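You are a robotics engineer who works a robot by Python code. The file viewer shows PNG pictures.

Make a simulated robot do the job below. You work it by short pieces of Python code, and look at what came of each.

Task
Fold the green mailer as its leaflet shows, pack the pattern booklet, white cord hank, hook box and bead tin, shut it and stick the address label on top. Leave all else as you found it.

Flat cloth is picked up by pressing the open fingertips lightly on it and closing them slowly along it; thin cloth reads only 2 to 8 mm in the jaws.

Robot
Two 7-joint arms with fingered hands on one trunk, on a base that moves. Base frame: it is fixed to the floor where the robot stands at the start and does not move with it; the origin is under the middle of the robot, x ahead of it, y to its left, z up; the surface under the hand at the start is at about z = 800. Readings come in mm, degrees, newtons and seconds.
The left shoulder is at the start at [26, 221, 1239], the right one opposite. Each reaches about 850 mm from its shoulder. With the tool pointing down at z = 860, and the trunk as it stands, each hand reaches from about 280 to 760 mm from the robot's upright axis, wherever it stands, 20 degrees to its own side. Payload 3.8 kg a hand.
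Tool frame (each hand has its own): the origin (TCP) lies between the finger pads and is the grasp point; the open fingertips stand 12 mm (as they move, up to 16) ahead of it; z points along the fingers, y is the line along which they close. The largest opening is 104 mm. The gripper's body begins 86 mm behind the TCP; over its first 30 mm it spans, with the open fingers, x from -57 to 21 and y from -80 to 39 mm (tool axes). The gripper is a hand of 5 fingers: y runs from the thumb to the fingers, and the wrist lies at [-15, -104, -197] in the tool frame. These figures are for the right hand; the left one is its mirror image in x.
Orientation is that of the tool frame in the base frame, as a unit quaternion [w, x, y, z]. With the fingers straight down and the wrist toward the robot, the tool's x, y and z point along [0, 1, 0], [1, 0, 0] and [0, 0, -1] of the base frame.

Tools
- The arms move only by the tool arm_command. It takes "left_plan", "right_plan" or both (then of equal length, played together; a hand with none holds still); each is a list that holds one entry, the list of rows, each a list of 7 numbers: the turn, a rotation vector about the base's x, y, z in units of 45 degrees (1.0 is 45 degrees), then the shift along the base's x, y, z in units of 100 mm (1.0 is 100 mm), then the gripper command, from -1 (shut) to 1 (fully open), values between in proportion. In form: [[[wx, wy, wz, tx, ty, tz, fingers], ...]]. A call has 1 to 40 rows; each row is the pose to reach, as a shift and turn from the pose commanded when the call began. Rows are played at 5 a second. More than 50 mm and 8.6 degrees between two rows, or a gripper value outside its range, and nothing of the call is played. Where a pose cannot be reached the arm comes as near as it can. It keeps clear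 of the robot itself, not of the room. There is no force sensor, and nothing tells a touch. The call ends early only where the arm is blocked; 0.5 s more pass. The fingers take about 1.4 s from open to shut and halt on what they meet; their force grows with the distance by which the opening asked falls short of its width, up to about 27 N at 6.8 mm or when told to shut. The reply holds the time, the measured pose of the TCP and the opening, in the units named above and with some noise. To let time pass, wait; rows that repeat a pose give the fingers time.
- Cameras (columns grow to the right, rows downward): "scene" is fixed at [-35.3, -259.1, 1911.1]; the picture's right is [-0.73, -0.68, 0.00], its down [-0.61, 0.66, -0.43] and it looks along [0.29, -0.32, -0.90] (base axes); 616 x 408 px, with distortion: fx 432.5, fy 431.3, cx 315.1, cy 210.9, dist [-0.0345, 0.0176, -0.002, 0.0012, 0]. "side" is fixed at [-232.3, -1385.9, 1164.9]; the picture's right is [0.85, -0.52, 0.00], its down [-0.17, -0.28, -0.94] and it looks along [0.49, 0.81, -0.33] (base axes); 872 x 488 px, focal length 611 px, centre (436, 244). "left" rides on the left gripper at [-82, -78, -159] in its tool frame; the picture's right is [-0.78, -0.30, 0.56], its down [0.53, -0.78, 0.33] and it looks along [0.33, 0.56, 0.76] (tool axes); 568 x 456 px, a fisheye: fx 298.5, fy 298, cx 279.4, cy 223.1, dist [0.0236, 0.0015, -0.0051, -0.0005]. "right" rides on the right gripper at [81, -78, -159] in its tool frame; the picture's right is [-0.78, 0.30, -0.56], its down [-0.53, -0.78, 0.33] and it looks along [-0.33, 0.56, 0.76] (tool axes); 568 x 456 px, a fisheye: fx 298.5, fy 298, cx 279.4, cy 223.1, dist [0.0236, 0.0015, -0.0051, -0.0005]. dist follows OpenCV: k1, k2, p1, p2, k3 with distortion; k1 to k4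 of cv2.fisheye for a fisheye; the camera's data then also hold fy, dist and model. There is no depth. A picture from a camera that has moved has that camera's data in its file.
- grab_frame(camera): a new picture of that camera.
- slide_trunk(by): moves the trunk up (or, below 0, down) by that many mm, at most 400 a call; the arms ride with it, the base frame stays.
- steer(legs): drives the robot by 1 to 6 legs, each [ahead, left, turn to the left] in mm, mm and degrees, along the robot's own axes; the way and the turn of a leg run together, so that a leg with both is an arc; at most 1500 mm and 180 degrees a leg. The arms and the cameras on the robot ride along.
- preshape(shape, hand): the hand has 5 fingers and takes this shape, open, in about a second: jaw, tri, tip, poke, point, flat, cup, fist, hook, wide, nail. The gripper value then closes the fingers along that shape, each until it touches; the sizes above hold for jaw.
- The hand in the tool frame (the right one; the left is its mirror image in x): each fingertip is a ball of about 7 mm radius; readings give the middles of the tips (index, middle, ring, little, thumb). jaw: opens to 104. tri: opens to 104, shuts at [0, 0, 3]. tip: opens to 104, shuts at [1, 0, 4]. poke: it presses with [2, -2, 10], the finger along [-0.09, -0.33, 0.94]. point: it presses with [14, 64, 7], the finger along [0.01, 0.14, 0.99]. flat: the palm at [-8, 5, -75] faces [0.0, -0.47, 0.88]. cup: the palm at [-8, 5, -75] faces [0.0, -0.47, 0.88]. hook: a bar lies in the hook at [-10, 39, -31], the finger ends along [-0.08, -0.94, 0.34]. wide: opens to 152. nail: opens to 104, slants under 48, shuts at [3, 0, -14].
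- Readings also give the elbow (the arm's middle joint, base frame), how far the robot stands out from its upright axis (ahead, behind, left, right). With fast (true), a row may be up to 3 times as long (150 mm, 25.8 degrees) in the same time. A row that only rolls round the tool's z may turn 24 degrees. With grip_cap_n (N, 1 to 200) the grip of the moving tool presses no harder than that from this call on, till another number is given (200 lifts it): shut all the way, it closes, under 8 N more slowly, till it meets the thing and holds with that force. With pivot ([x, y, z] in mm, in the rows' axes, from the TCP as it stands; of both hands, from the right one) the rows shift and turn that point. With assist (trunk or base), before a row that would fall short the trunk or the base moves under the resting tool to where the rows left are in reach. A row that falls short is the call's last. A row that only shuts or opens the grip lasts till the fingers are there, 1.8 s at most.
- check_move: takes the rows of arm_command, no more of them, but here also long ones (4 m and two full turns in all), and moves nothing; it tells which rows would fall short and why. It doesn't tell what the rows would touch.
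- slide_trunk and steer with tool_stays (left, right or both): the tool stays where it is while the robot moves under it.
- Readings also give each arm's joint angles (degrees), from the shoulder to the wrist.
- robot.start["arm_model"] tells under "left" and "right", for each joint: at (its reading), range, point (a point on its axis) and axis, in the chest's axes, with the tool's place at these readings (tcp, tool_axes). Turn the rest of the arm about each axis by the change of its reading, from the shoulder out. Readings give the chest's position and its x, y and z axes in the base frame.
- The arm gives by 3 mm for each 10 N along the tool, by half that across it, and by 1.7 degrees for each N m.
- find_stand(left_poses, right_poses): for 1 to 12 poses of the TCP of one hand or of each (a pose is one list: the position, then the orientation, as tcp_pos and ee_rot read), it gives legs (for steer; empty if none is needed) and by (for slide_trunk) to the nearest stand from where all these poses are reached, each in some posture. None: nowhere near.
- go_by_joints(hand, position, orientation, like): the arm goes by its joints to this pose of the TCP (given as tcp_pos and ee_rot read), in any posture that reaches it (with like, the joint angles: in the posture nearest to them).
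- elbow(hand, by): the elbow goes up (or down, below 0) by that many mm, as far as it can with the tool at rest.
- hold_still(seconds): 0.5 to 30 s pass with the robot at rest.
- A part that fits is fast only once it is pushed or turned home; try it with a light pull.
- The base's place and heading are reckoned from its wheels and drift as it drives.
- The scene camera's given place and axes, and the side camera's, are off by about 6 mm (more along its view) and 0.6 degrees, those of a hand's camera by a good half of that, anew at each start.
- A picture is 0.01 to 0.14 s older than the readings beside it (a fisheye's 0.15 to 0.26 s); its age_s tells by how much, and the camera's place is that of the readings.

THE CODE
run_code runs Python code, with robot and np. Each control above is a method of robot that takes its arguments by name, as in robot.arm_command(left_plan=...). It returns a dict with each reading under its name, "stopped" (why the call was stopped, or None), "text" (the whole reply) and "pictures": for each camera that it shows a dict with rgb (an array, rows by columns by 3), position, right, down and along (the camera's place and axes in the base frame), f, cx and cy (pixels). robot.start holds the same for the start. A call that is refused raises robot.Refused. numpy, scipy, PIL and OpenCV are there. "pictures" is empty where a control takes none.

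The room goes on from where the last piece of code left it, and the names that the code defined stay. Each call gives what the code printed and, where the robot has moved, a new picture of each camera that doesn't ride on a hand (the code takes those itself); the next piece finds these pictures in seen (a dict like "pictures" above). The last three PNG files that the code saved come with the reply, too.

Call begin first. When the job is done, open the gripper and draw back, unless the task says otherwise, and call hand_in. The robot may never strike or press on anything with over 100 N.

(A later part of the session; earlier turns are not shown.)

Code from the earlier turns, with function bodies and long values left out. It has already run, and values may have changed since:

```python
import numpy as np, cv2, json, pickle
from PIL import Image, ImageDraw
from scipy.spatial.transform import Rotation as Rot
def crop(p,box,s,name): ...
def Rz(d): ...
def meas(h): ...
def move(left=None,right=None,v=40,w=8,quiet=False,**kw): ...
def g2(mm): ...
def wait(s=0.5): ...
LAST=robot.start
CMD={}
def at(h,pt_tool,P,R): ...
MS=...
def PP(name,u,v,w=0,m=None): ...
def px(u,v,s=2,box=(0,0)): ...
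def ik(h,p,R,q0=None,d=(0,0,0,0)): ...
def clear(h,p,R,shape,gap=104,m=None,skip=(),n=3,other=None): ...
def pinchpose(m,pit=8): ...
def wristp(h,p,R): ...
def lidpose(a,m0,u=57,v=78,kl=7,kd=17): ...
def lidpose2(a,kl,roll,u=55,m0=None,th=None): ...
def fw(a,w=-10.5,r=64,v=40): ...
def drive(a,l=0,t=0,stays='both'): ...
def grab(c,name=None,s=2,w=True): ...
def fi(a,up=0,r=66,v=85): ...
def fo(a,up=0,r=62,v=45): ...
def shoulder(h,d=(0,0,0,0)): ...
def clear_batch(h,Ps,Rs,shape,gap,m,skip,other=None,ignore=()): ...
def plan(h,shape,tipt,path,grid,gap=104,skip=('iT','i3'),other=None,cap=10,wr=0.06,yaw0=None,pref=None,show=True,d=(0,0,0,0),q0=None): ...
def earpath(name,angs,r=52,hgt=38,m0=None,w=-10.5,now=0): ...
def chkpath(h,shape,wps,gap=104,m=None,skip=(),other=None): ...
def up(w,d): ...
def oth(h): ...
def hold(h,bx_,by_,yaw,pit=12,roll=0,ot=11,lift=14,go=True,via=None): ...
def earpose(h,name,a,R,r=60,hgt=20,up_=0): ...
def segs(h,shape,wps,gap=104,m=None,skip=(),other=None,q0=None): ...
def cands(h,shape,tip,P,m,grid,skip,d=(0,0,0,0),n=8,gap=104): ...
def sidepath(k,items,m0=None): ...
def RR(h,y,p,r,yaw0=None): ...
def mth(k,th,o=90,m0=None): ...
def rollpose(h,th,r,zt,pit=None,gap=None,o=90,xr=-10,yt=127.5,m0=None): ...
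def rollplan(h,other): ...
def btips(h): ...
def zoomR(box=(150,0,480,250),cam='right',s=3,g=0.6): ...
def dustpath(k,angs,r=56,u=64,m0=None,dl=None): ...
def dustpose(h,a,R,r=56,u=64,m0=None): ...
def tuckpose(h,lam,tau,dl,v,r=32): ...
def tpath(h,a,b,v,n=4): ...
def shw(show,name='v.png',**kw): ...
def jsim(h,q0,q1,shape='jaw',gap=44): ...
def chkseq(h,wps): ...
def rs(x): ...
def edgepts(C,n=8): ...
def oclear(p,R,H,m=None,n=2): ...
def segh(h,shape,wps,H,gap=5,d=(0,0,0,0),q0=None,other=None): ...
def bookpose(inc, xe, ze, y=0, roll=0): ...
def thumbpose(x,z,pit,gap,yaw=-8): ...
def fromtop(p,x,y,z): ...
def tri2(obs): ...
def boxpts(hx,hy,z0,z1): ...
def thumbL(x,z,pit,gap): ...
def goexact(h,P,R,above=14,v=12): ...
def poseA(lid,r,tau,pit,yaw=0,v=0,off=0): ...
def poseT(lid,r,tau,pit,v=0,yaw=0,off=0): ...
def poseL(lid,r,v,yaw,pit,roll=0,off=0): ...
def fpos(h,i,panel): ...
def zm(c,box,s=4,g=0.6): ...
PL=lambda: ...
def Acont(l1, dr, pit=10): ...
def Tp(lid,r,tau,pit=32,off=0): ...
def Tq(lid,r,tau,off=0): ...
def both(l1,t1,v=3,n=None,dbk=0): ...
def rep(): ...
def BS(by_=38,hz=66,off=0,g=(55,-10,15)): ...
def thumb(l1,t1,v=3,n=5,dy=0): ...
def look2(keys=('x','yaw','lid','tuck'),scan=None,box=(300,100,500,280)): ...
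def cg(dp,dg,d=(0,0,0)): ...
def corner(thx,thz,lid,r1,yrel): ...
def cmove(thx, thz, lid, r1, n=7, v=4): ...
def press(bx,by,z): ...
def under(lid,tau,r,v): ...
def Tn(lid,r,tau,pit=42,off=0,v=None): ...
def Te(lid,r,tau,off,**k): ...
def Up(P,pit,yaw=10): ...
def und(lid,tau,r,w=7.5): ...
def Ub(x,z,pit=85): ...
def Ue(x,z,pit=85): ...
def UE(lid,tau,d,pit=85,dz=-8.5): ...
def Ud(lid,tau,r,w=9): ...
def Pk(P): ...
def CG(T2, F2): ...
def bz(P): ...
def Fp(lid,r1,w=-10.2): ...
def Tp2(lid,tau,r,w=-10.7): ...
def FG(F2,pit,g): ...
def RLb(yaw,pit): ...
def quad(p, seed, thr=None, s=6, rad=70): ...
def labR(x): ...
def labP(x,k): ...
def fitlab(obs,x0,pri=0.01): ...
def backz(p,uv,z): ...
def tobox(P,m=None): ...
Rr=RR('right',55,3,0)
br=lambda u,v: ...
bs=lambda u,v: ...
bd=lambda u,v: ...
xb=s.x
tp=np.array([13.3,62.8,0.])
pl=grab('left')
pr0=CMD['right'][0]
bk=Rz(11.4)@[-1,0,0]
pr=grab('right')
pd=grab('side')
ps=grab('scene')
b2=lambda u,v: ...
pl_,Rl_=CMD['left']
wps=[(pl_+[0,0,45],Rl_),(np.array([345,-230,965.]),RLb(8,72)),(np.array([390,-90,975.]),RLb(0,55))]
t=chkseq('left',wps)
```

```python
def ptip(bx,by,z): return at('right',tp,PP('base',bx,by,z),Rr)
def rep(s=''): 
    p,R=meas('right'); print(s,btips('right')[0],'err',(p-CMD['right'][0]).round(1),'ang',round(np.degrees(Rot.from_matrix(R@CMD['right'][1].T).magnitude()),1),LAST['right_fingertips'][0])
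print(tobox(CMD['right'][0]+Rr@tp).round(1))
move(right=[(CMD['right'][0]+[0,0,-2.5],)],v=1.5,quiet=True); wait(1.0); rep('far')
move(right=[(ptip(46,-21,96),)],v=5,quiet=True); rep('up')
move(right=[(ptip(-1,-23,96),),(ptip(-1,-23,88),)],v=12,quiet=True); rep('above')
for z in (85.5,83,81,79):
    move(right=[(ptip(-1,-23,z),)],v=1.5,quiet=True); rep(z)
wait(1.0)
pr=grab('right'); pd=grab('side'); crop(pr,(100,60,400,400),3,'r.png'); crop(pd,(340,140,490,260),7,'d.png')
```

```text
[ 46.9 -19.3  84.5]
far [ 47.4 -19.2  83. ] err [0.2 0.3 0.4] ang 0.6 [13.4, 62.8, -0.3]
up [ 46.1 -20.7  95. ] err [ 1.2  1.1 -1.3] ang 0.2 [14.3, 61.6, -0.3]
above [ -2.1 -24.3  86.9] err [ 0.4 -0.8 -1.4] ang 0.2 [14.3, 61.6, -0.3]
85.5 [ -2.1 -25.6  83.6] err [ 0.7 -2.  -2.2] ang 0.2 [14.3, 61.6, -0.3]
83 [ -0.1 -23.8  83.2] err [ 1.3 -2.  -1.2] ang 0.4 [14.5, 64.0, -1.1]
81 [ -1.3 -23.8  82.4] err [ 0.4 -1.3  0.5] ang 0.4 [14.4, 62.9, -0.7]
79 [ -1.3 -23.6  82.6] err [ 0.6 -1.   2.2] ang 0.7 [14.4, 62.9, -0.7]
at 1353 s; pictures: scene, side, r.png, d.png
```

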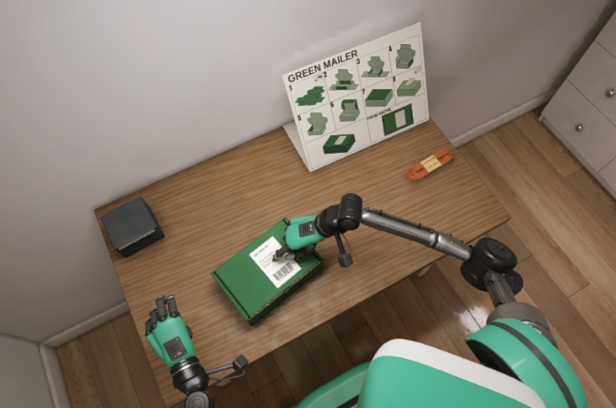

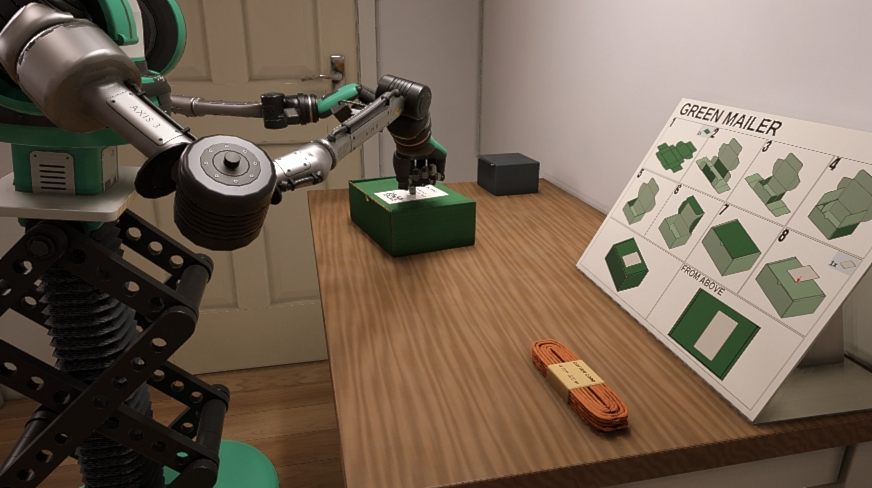

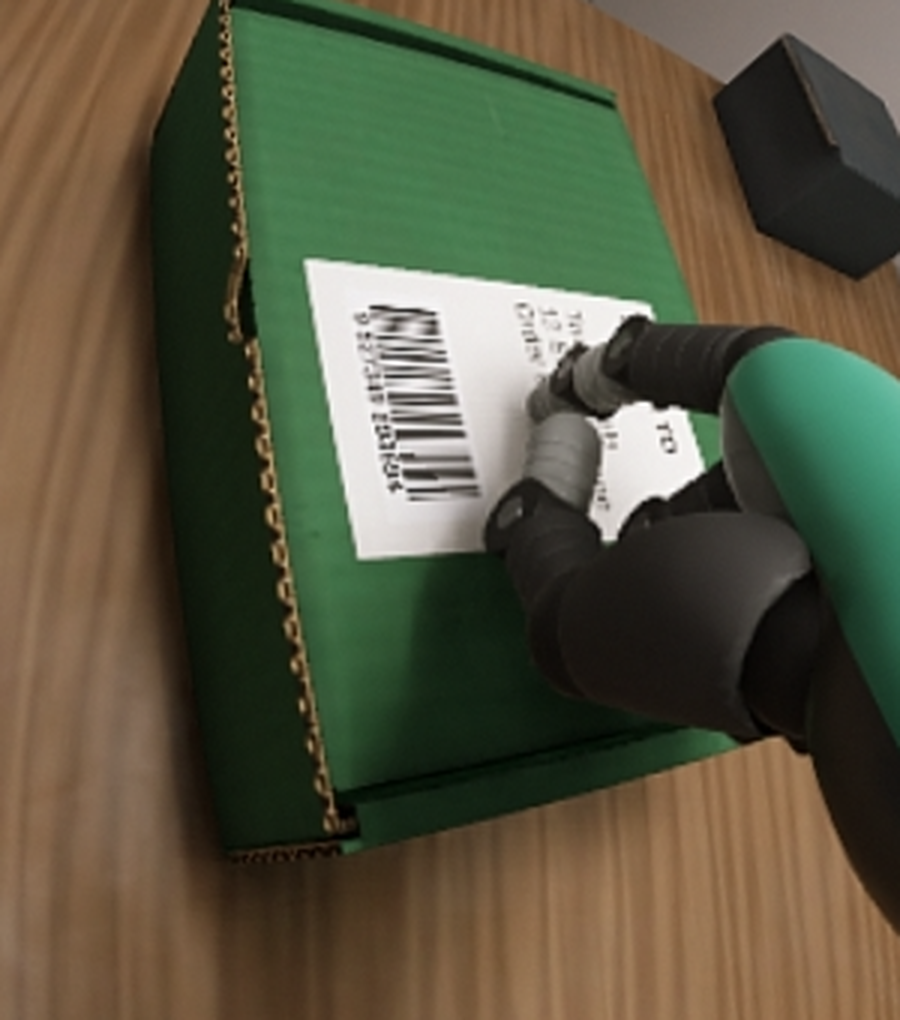

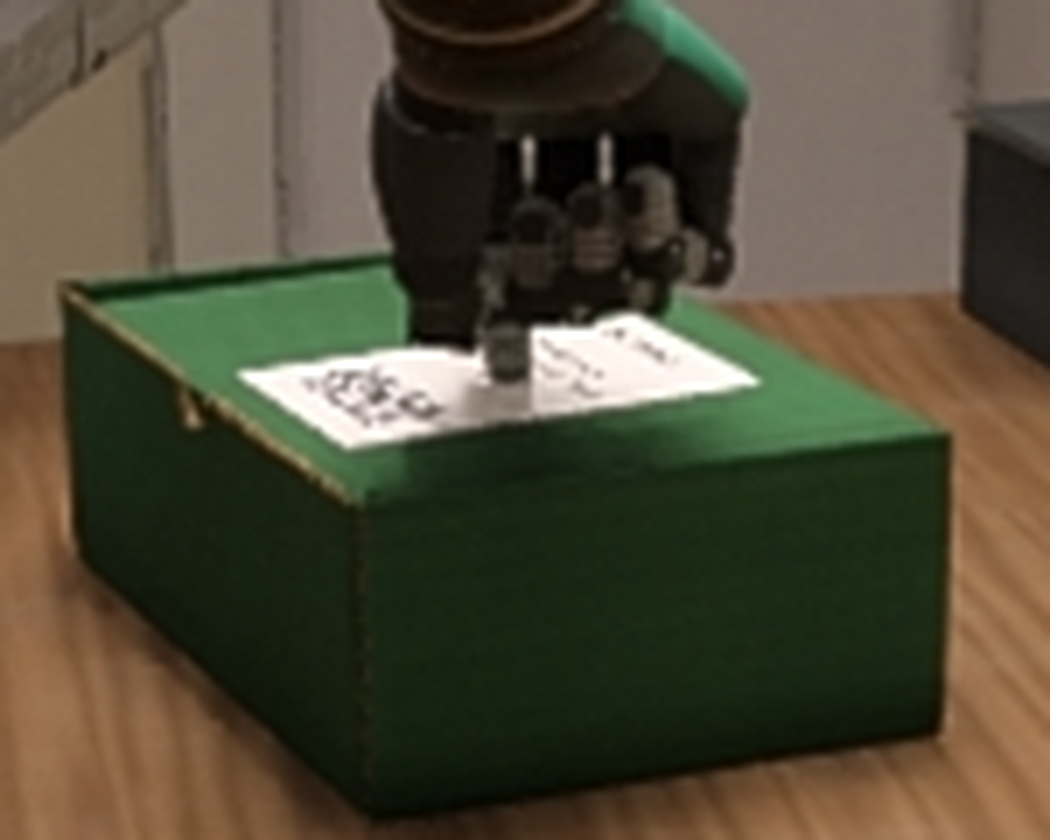

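```python
move(right=[(ptip(-1,-23,76),)],v=1.5,quiet=True); wait(1.2); rep('mid')
cur=(-1,-23)
for bx,by in [(-46,-23),(-47,2),(-1,2),(43,2),(43,-23),(43,-49),(-1,-49),(-47,-49)]:
    z=77 if bx>0 else (76.5 if bx>-20 else 76)
    move(right=[(ptip(*cur,87),)],v=4,quiet=True)
    move(right=[(ptip(*cur,95),),(ptip(bx,by,95),),(ptip(bx,by,87),)],v=14,quiet=True)
    move(right=[(ptip(bx,by,z),)],v=2,quiet=True); wait(1.0); rep((bx,by)); cur=(bx,by)
move(right=[(ptip(*cur,87),)],v=4,quiet=True)
move(right=[(ptip(*cur,110),),(ptip(40,-60,160),)],v=15)
pr=grab('right','r.png',2); ps=grab('scene'); crop(ps,(195,205,340,335),7,'s.png')
```

```text
mid [ -2.  -23.6  80.1] err [-0.1 -0.2  3.8] ang 1.5 [14.1, 61.9, 1.2]
(-46, -23) [-45.9 -22.5  78.9] err [-0.   0.4  1.5] ang 1.3 [13.7, 62.9, 0.0]
(-47, 2) [-47.1   4.5  81.7] err [0.2 1.5 3.4] ang 1.0 [14.6, 63.4, -1.2]
(-1, 2) [-1.1  2.  82. ] err [ 0.7 -0.1  4.2] ang 1.3 [14.4, 62.5, 0.1]
(43, 2) [43.4  3.4 82. ] err [0.4 1.  3.8] ang 1.3 [14.1, 63.1, 0.1]
(43, -23) [ 43.2 -21.7  82.9] err [ 0.3 -0.   4.1] ang 1.3 [14.6, 63.9, -0.4]
(43, -49) [ 44.2 -47.5  82.8] err [0.5 0.3 4.4] ang 1.3 [13.9, 64.3, 0.0]
(-1, -49) [ -1.2 -48.3  82.5] err [-0.2  0.6  4.8] ang 1.3 [13.9, 62.7, 0.1]
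(-47, -49) [-46.9 -49.8  79.4] err [ 1.1 -0.7  2.2] ang 1.0 [14.4, 62.4, -0.2]
left p [391.7 -86.9 975. ] err [1.7 3.1 0. ] ang 0.1 gap 11.2 tri q [-22, 59, 4, 134, 138, 35, -88] elb [-113.   95. 1019.]
right p [ 443.2 -432.9  958.7] err [ 2.4 -0.7 -1.3] ang 0.3 gap 0.0 point q [64, 31, -45, 90, 75, -76, -24] elb [ 158. -730. 1036.]
at 1398 s; pictures: scene, side, r.png, s.png
```

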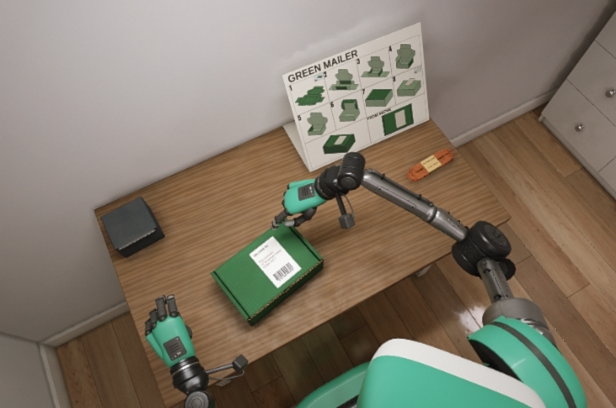

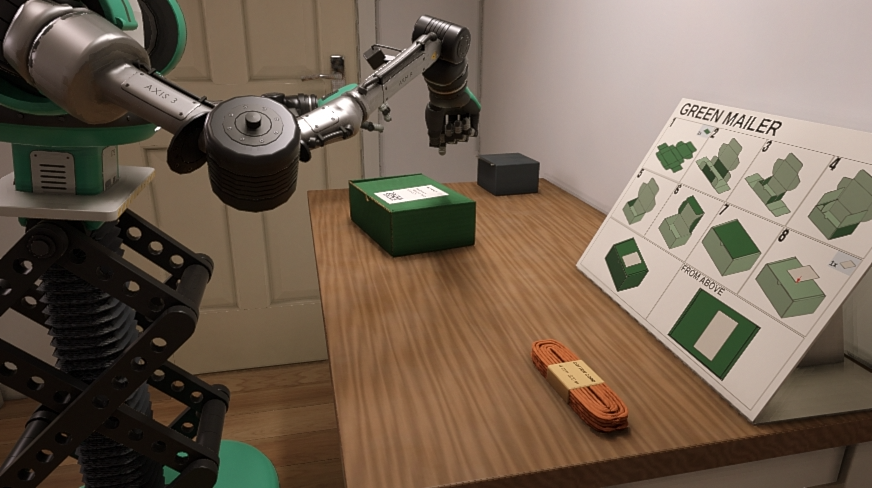

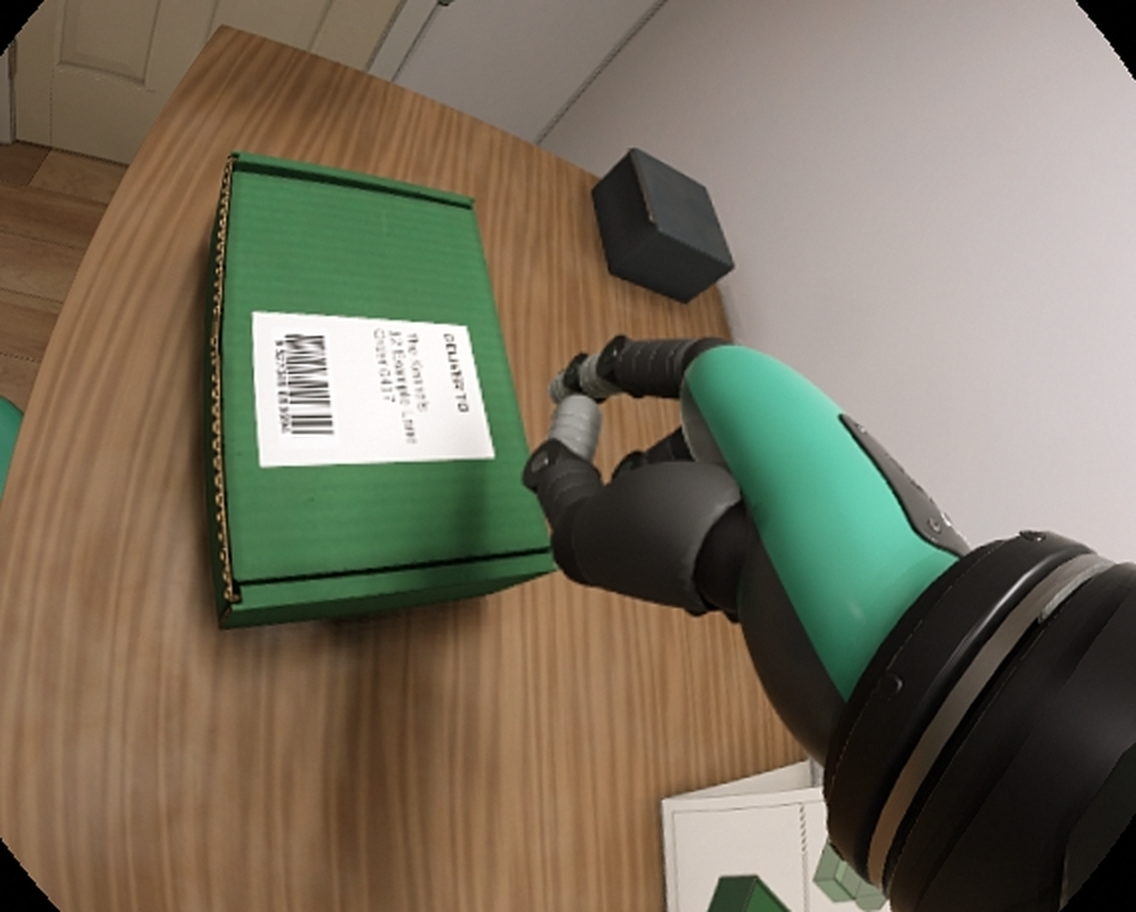

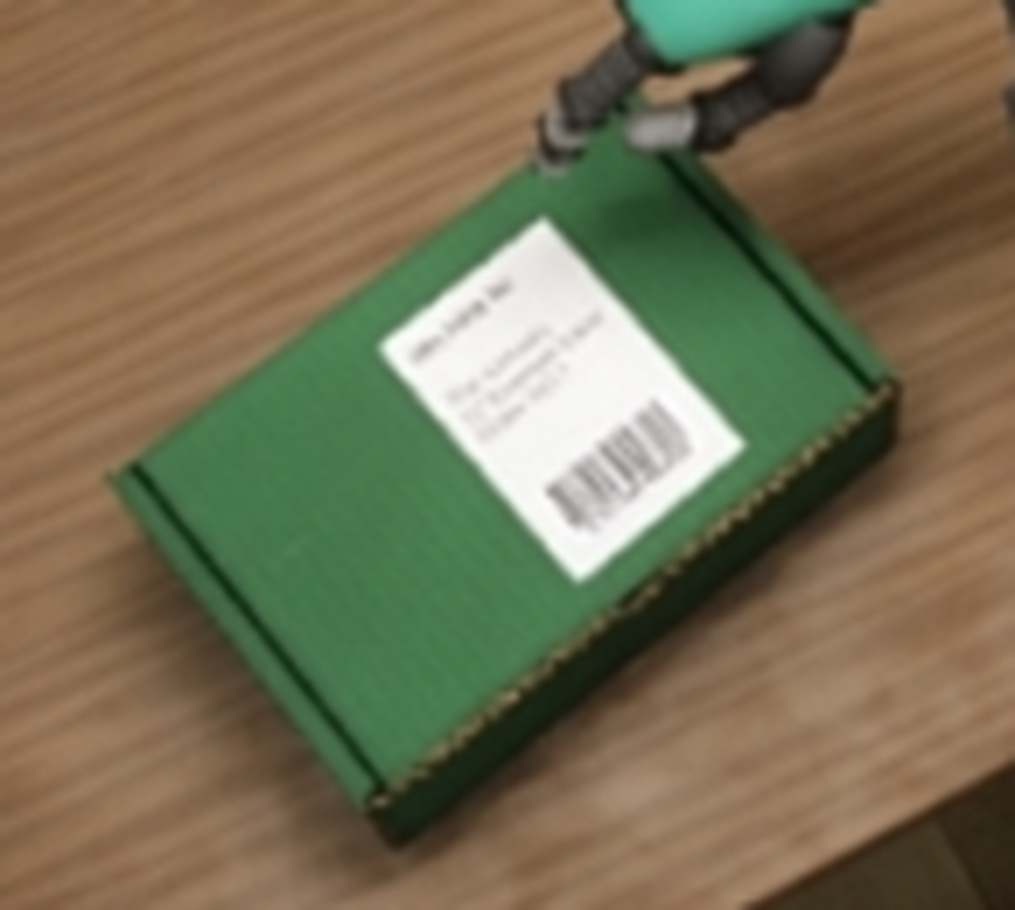

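```python
ps0=ps; pr0_=pr; pose0=CMD['right']
move(right=[(ptip(-1,-25,110),),(ptip(-1,-25,88),)],v=15,quiet=True)
move(right=[(ptip(-1,-25,81.5),)],v=2,quiet=True); rep('touch')
pa=grab('right')
move(right=[(ptip(2,-18,81.5),)],v=1.5,quiet=True); rep('drag')
pb=grab('right')
move(right=[(ptip(2,-18,88),)],v=3,quiet=True)
move(right=[(ptip(2,-18,110),),pose0],v=15,quiet=True)
pr=grab('right'); ps=grab('scene'); crop(ps,(195,205,340,335),7,'s.png')
def flick(a,b,box,s,name):
    A=np.array(Image.fromarray(a['rgb']).crop(box).resize(((box[2]-box[0])*s,(box[3]-box[1])*s),Image.LANCZOS))[...,1]
    Bm=np.array(Image.fromarray(b['rgb']).crop(box).resize(((box[2]-box[0])*s,(box[3]-box[1])*s),Image.LANCZOS))[...,1]
    Image.fromarray(np.stack([A,Bm,Bm],2)).save(name)
flick(ps0,ps,(195,205,340,335),7,'f.png'); flick(pa,pb,(130,50,360,360),3,'r.png')
```

```text
touch [  0.7 -24.   83. ] err [ 1.1  0.6 -0.1] ang 0.4 [13.6, 63.6, -1.3]
drag [  2.  -19.7  82.3] err [1.4 0.1 0.5] ang 0.7 [14.1, 60.7, 0.2]
at 1408 s; pictures: scene, side, s.png, f.png, r.png
```

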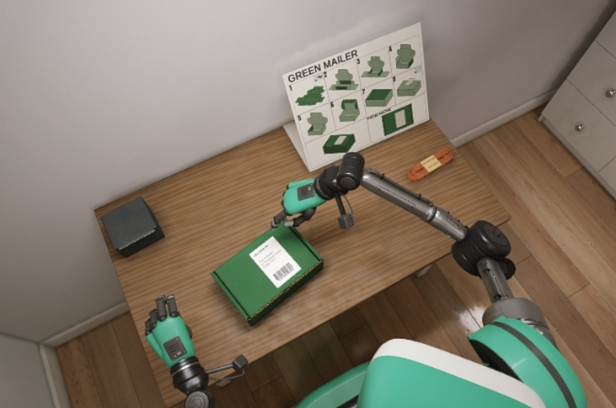

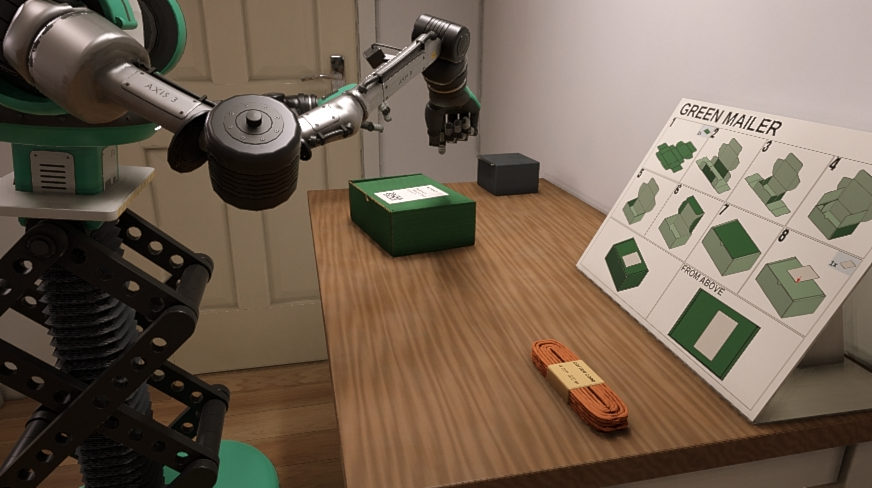

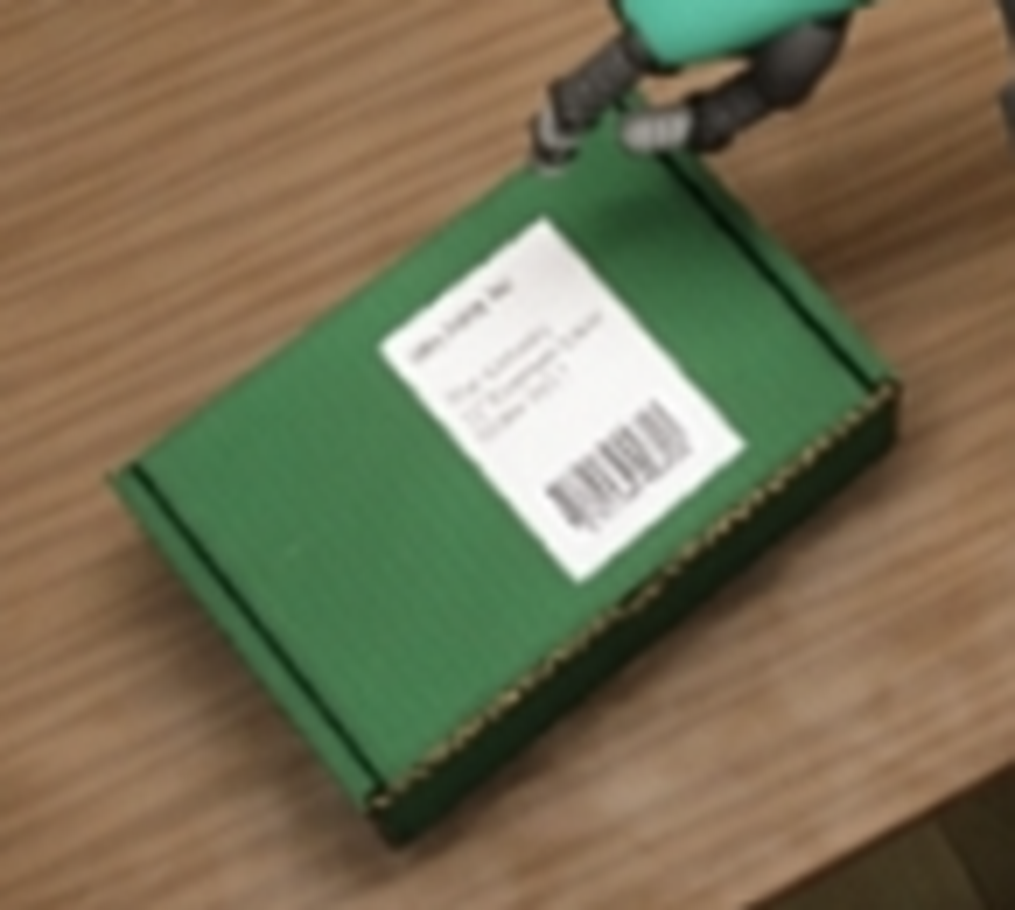

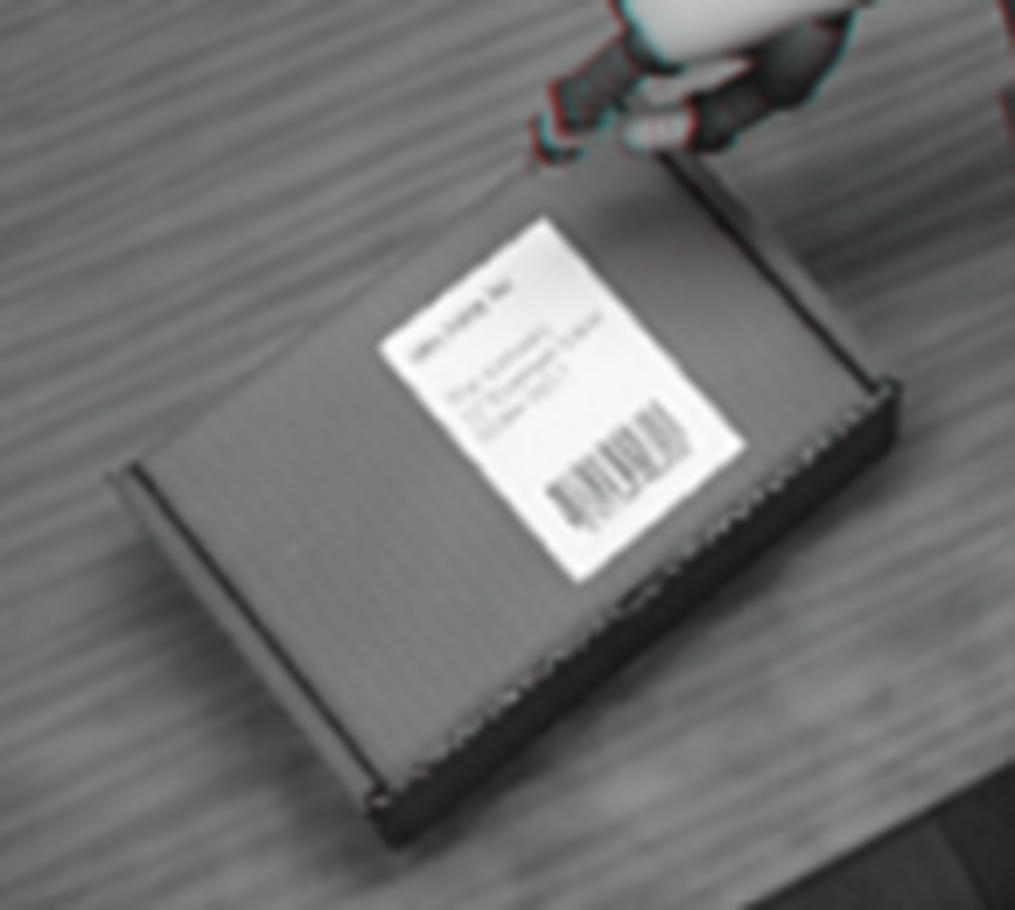

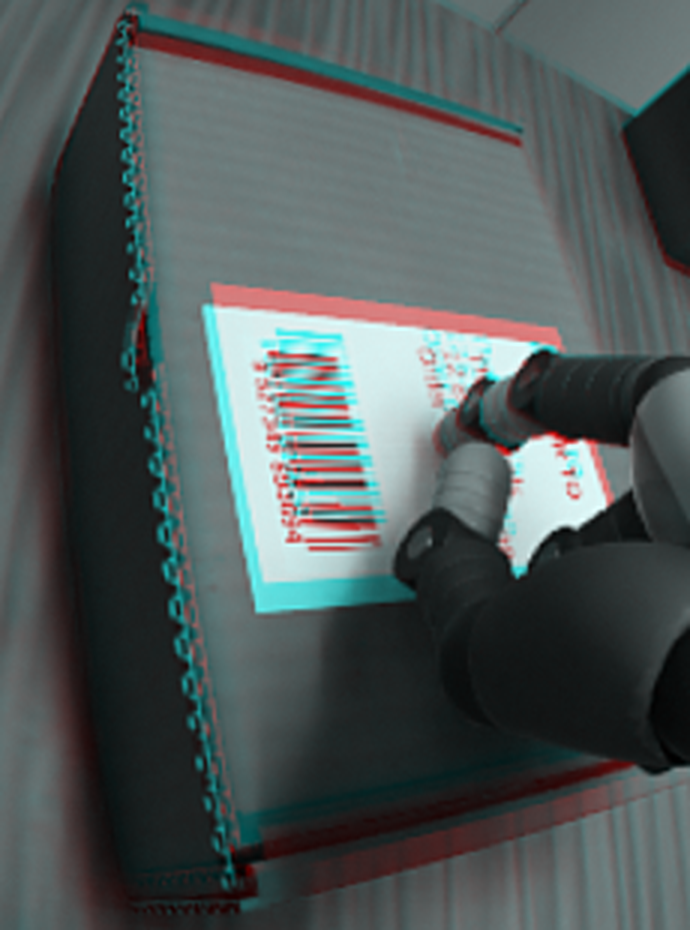

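```python
move(right=[(ptip(-12,-23,110),),(ptip(-12,-23,88),)],v=15,quiet=True)
move(right=[(ptip(-12,-23,80.5),)],v=2,quiet=True); rep('touch')
move(right=[(ptip(4,-22,81),)],v=2,quiet=True); rep('drag')
move(right=[(ptip(3,-22,88),)],v=3,quiet=True)
move(right=[(ptip(3,-22,110),),pose0],v=15,quiet=True)
ps=grab('scene'); flick(ps0,ps,(195,205,340,335),7,'f.png')
```

```text
touch [-10.1 -22.2  81.7] err [1.2 0.2 0.5] ang 0.4 [13.5, 63.9, -0.4]
drag [  5.5 -21.3  81.3] err [0.9 0.4 0.2] ang 0.4 [13.1, 63.5, 0.3]
at 1416 s; pictures: scene, side, f.png
```

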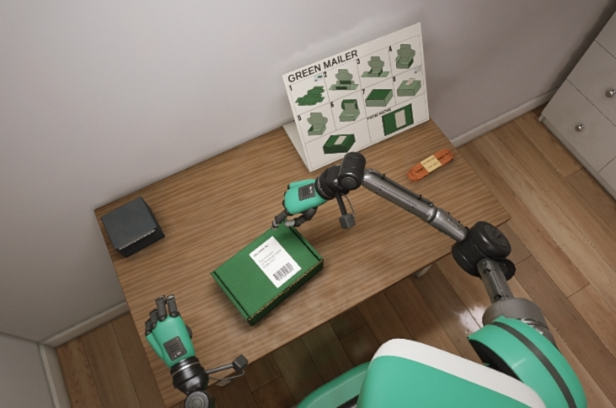

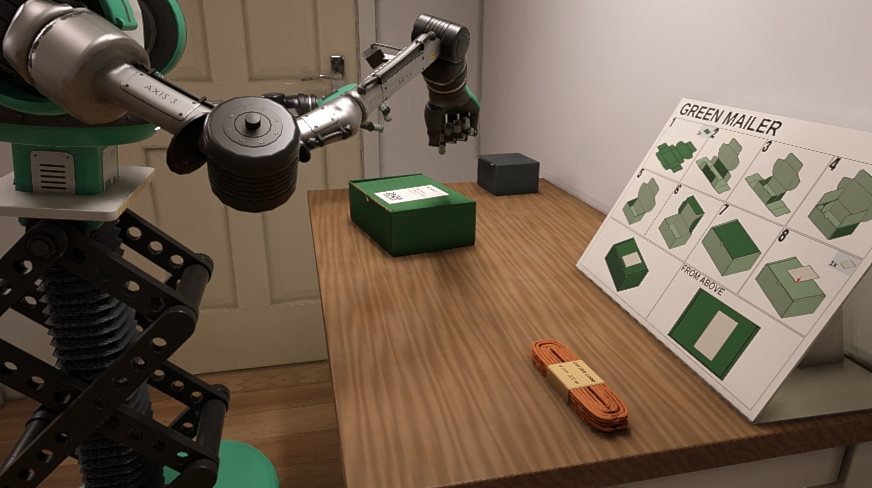

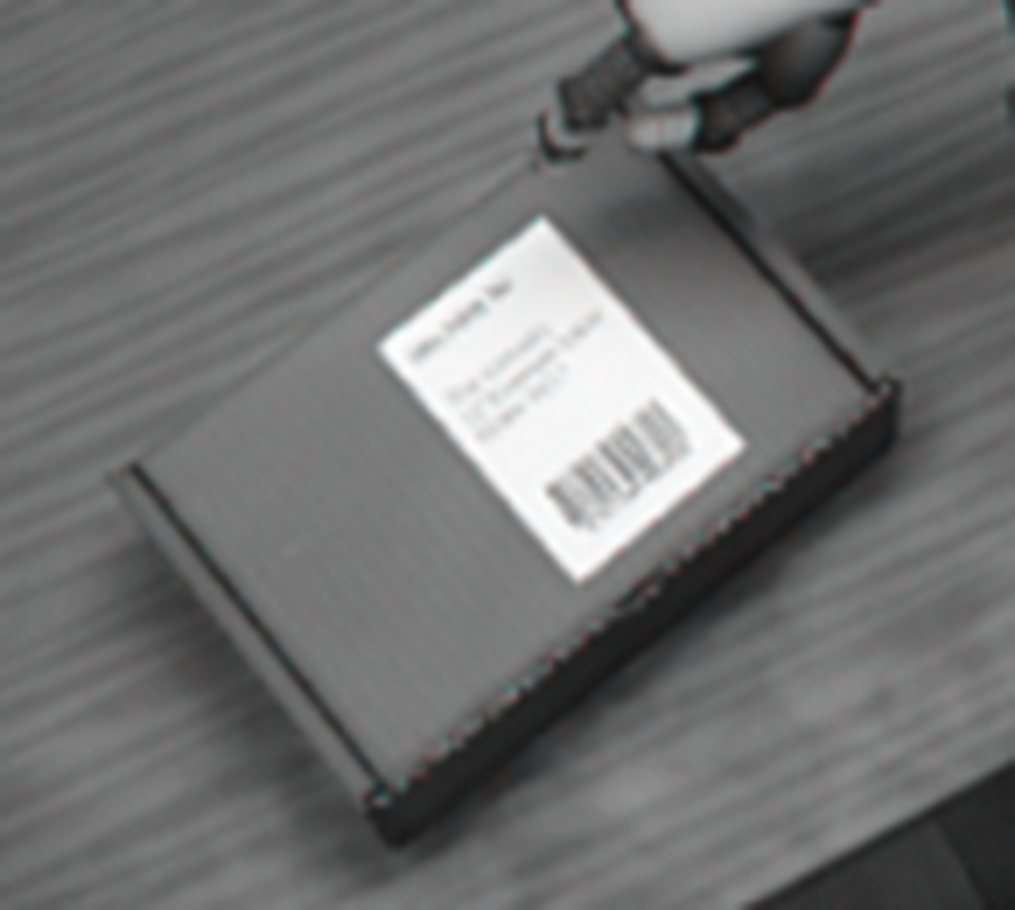

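```python
move(right=[(ptip(-2,-4,110),),(ptip(-2,-4,88),)],v=15,quiet=True)
move(right=[(ptip(-2,-4,77),)],v=2,quiet=True); rep('touch')
move(right=[(ptip(4,-32,77),)],v=2.5,quiet=True); rep('drag')
move(right=[(ptip(3.5,-30,80),),(ptip(3.5,-30,88),)],v=3,quiet=True)
move(right=[(ptip(3.5,-30,110),),(ptip(40,-110,175),)],v=15,quiet=True)
ps=grab('scene'); flick(ps0,ps,(195,195,350,335),7,'f.png'); pr=grab('right','r.png',2)
```

```text
touch [-0.7 -2.5 82. ] err [1.  0.6 3.4] ang 0.9 [14.0, 63.8, -0.6]
drag [  4.2 -27.7  81.3] err [-1.1  3.6  3.3] ang 1.2 [13.3, 63.6, 0.3]
at 1427 s; pictures: scene, side, f.png, r.png
```

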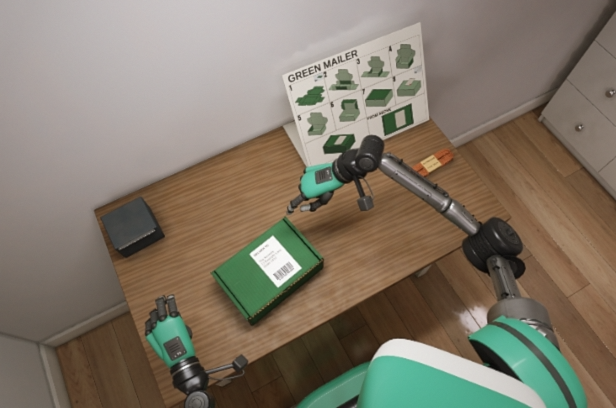

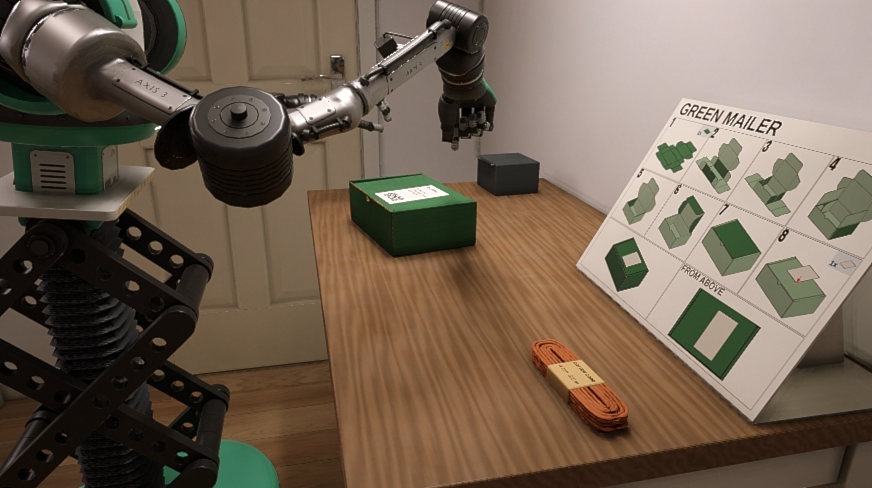

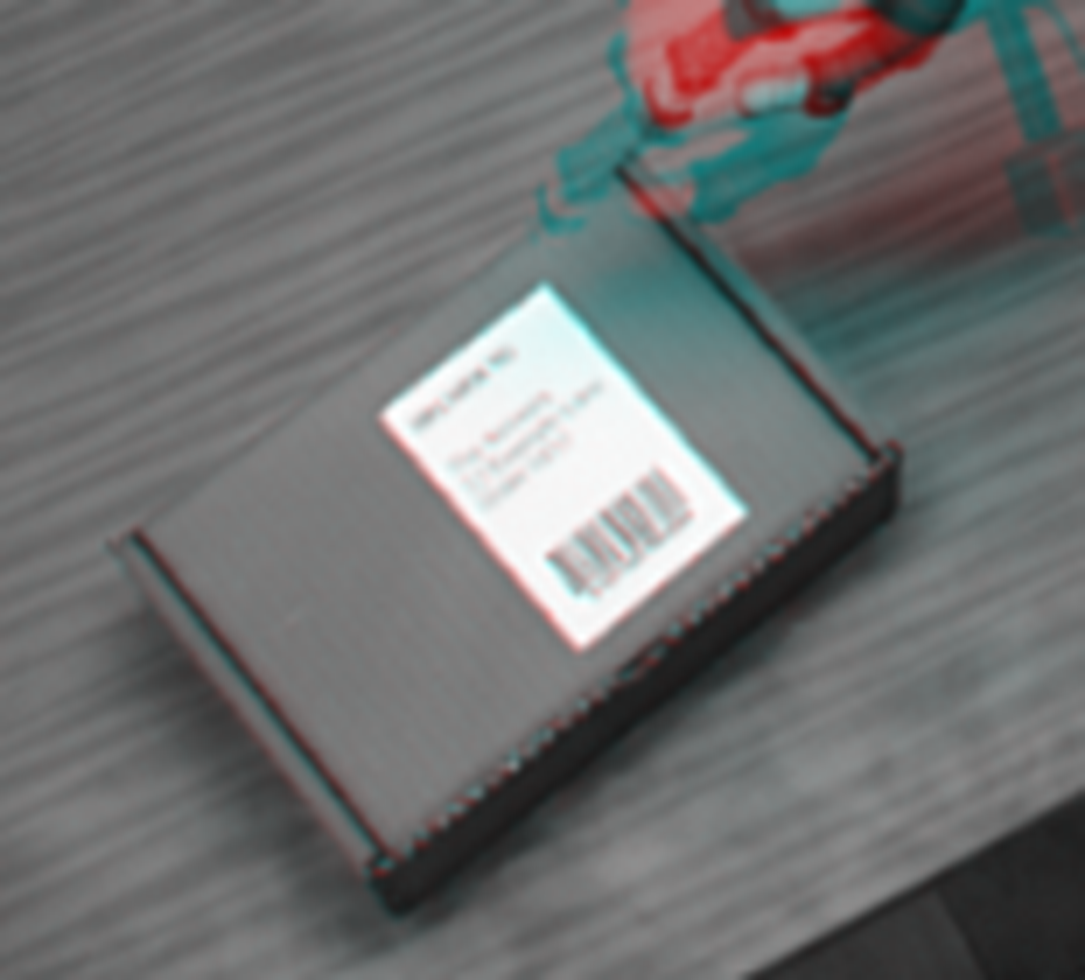

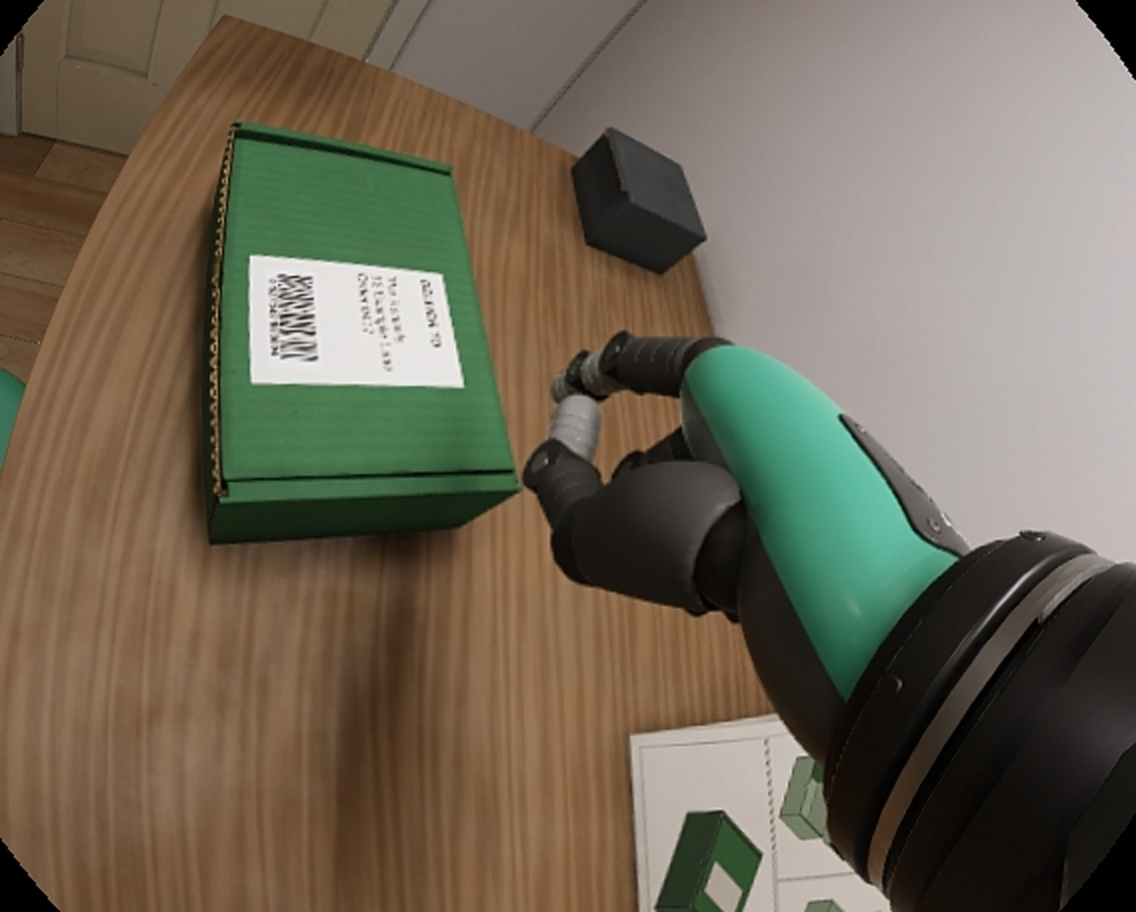

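```python
MS['x'],MS['y']=[float(v) for v in PP('base',1,-1.3,0)[:2]]
Rn=RLb(-45,42); tl=np.array([0,12.5,4.])
W=[(at('left',tl,PP('base',0,165,120),Rn),Rn),(at('left',tl,PP('base',0,150,45),Rn),Rn),(at('left',tl,PP('base',0,135,45),Rn),Rn)]
q=None
for p_,R_ in W:
    q,e,pts=ik('left',p_,R_,q); print(p_.round(),q.round(),round(e,1),pts[3].round(),pts[5].round(),clear('left',p_,R_,'jaw',11,n=3))
print(chkseq('left',W+[(at('left',tl,PP('base',5,108,45),Rn),Rn)]))
```

```text
[ 363. -149.  918.] [-16.  69.   3. 117. 146. -20. -86.] 0.0 [ -78.  120. 1060.] [225.   9. 995.] [(52.7, 'oL', 'iT'), (52.7, 'sL', 'iT'), (58.0, 'iL', 'iT')]
[ 366. -164.  843.] [ -7.  58. -10. 108. 140. -23. -93.] 0.0 [ -76.   91. 1002.] [228.  -5. 920.] [(20.4, 'oL', 'iT'), (23.6, 'eFL', 'iT'), (24.3, 'table', 'tT')]
[ 369. -179.  843.] [ -4.  58. -13. 109. 138. -20. -92.] 0.0 [ -69.   89. 1000.] [231. -20. 920.] [(5.4, 'oL', 'iT'), (8.6, 'eFL', 'iT'), (10.5, 'sL', 'i2')]
every row is in reach
left fingertips at the last pose, as now bent (base frame): [[298.0, -324.0, 850.0], [313.0, -317.0, 850.0], [303.0, -260.0, 881.0], [311.0, -250.0, 884.0], [297.0, -302.0, 833.0]]
at 1427 s; pictures: scene, side
```

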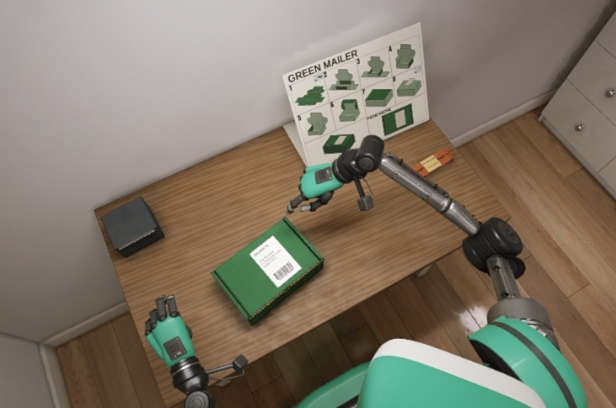

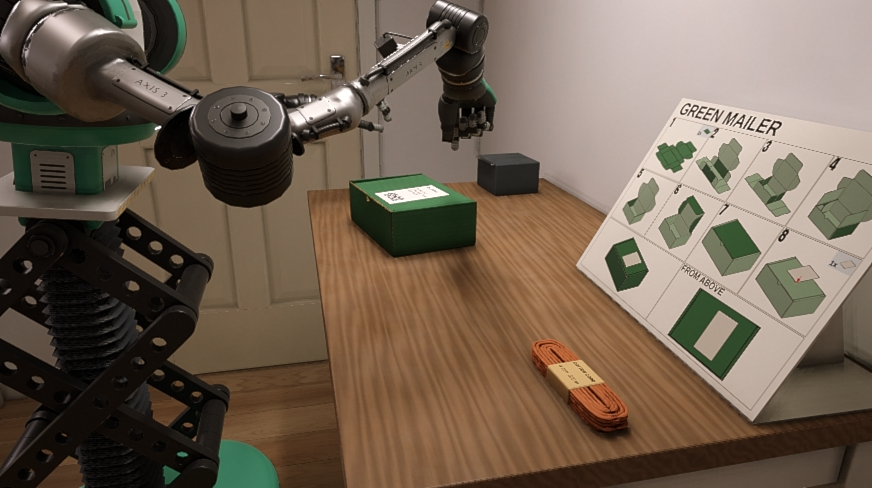

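```python
ok=move(left=W[:2],v=15,w=3,quiet=True)
if ok:
    move(left=[W[2],(at('left',tl,PP('base',4,101,45),Rn),Rn)],v=4); print(btips('left')[[0,1,4]])
    move(left=[W[1],W[0]],v=12,quiet=True)
ps=grab('scene'); flick(ps0,ps,(195,195,350,335),7,'f.png'); pl=grab('left','l.png',2)
```

```text
left p [ 381.2 -209.   844.1] err [2.1 2.4 1.2] ang 0.3 gap 10.0 tri q [2, 54, -19, 110, 125, -18, -80] elb [-53.  77. 983.]
right p [ 451.5 -480.9  974.4] err [ 0.8  0.3 -0.6] ang 0.3 gap 96.0 point q [64, 35, -42, 88, 80, -78, -29] elb [ 152. -749. 1046.]
[[ -1.1  97.3  46.4]
 [ 13.6 106.9  45.8]
 [ -3.3 120.5  29.9]]
at 1438 s; pictures: scene, side, f.png, l.png
```

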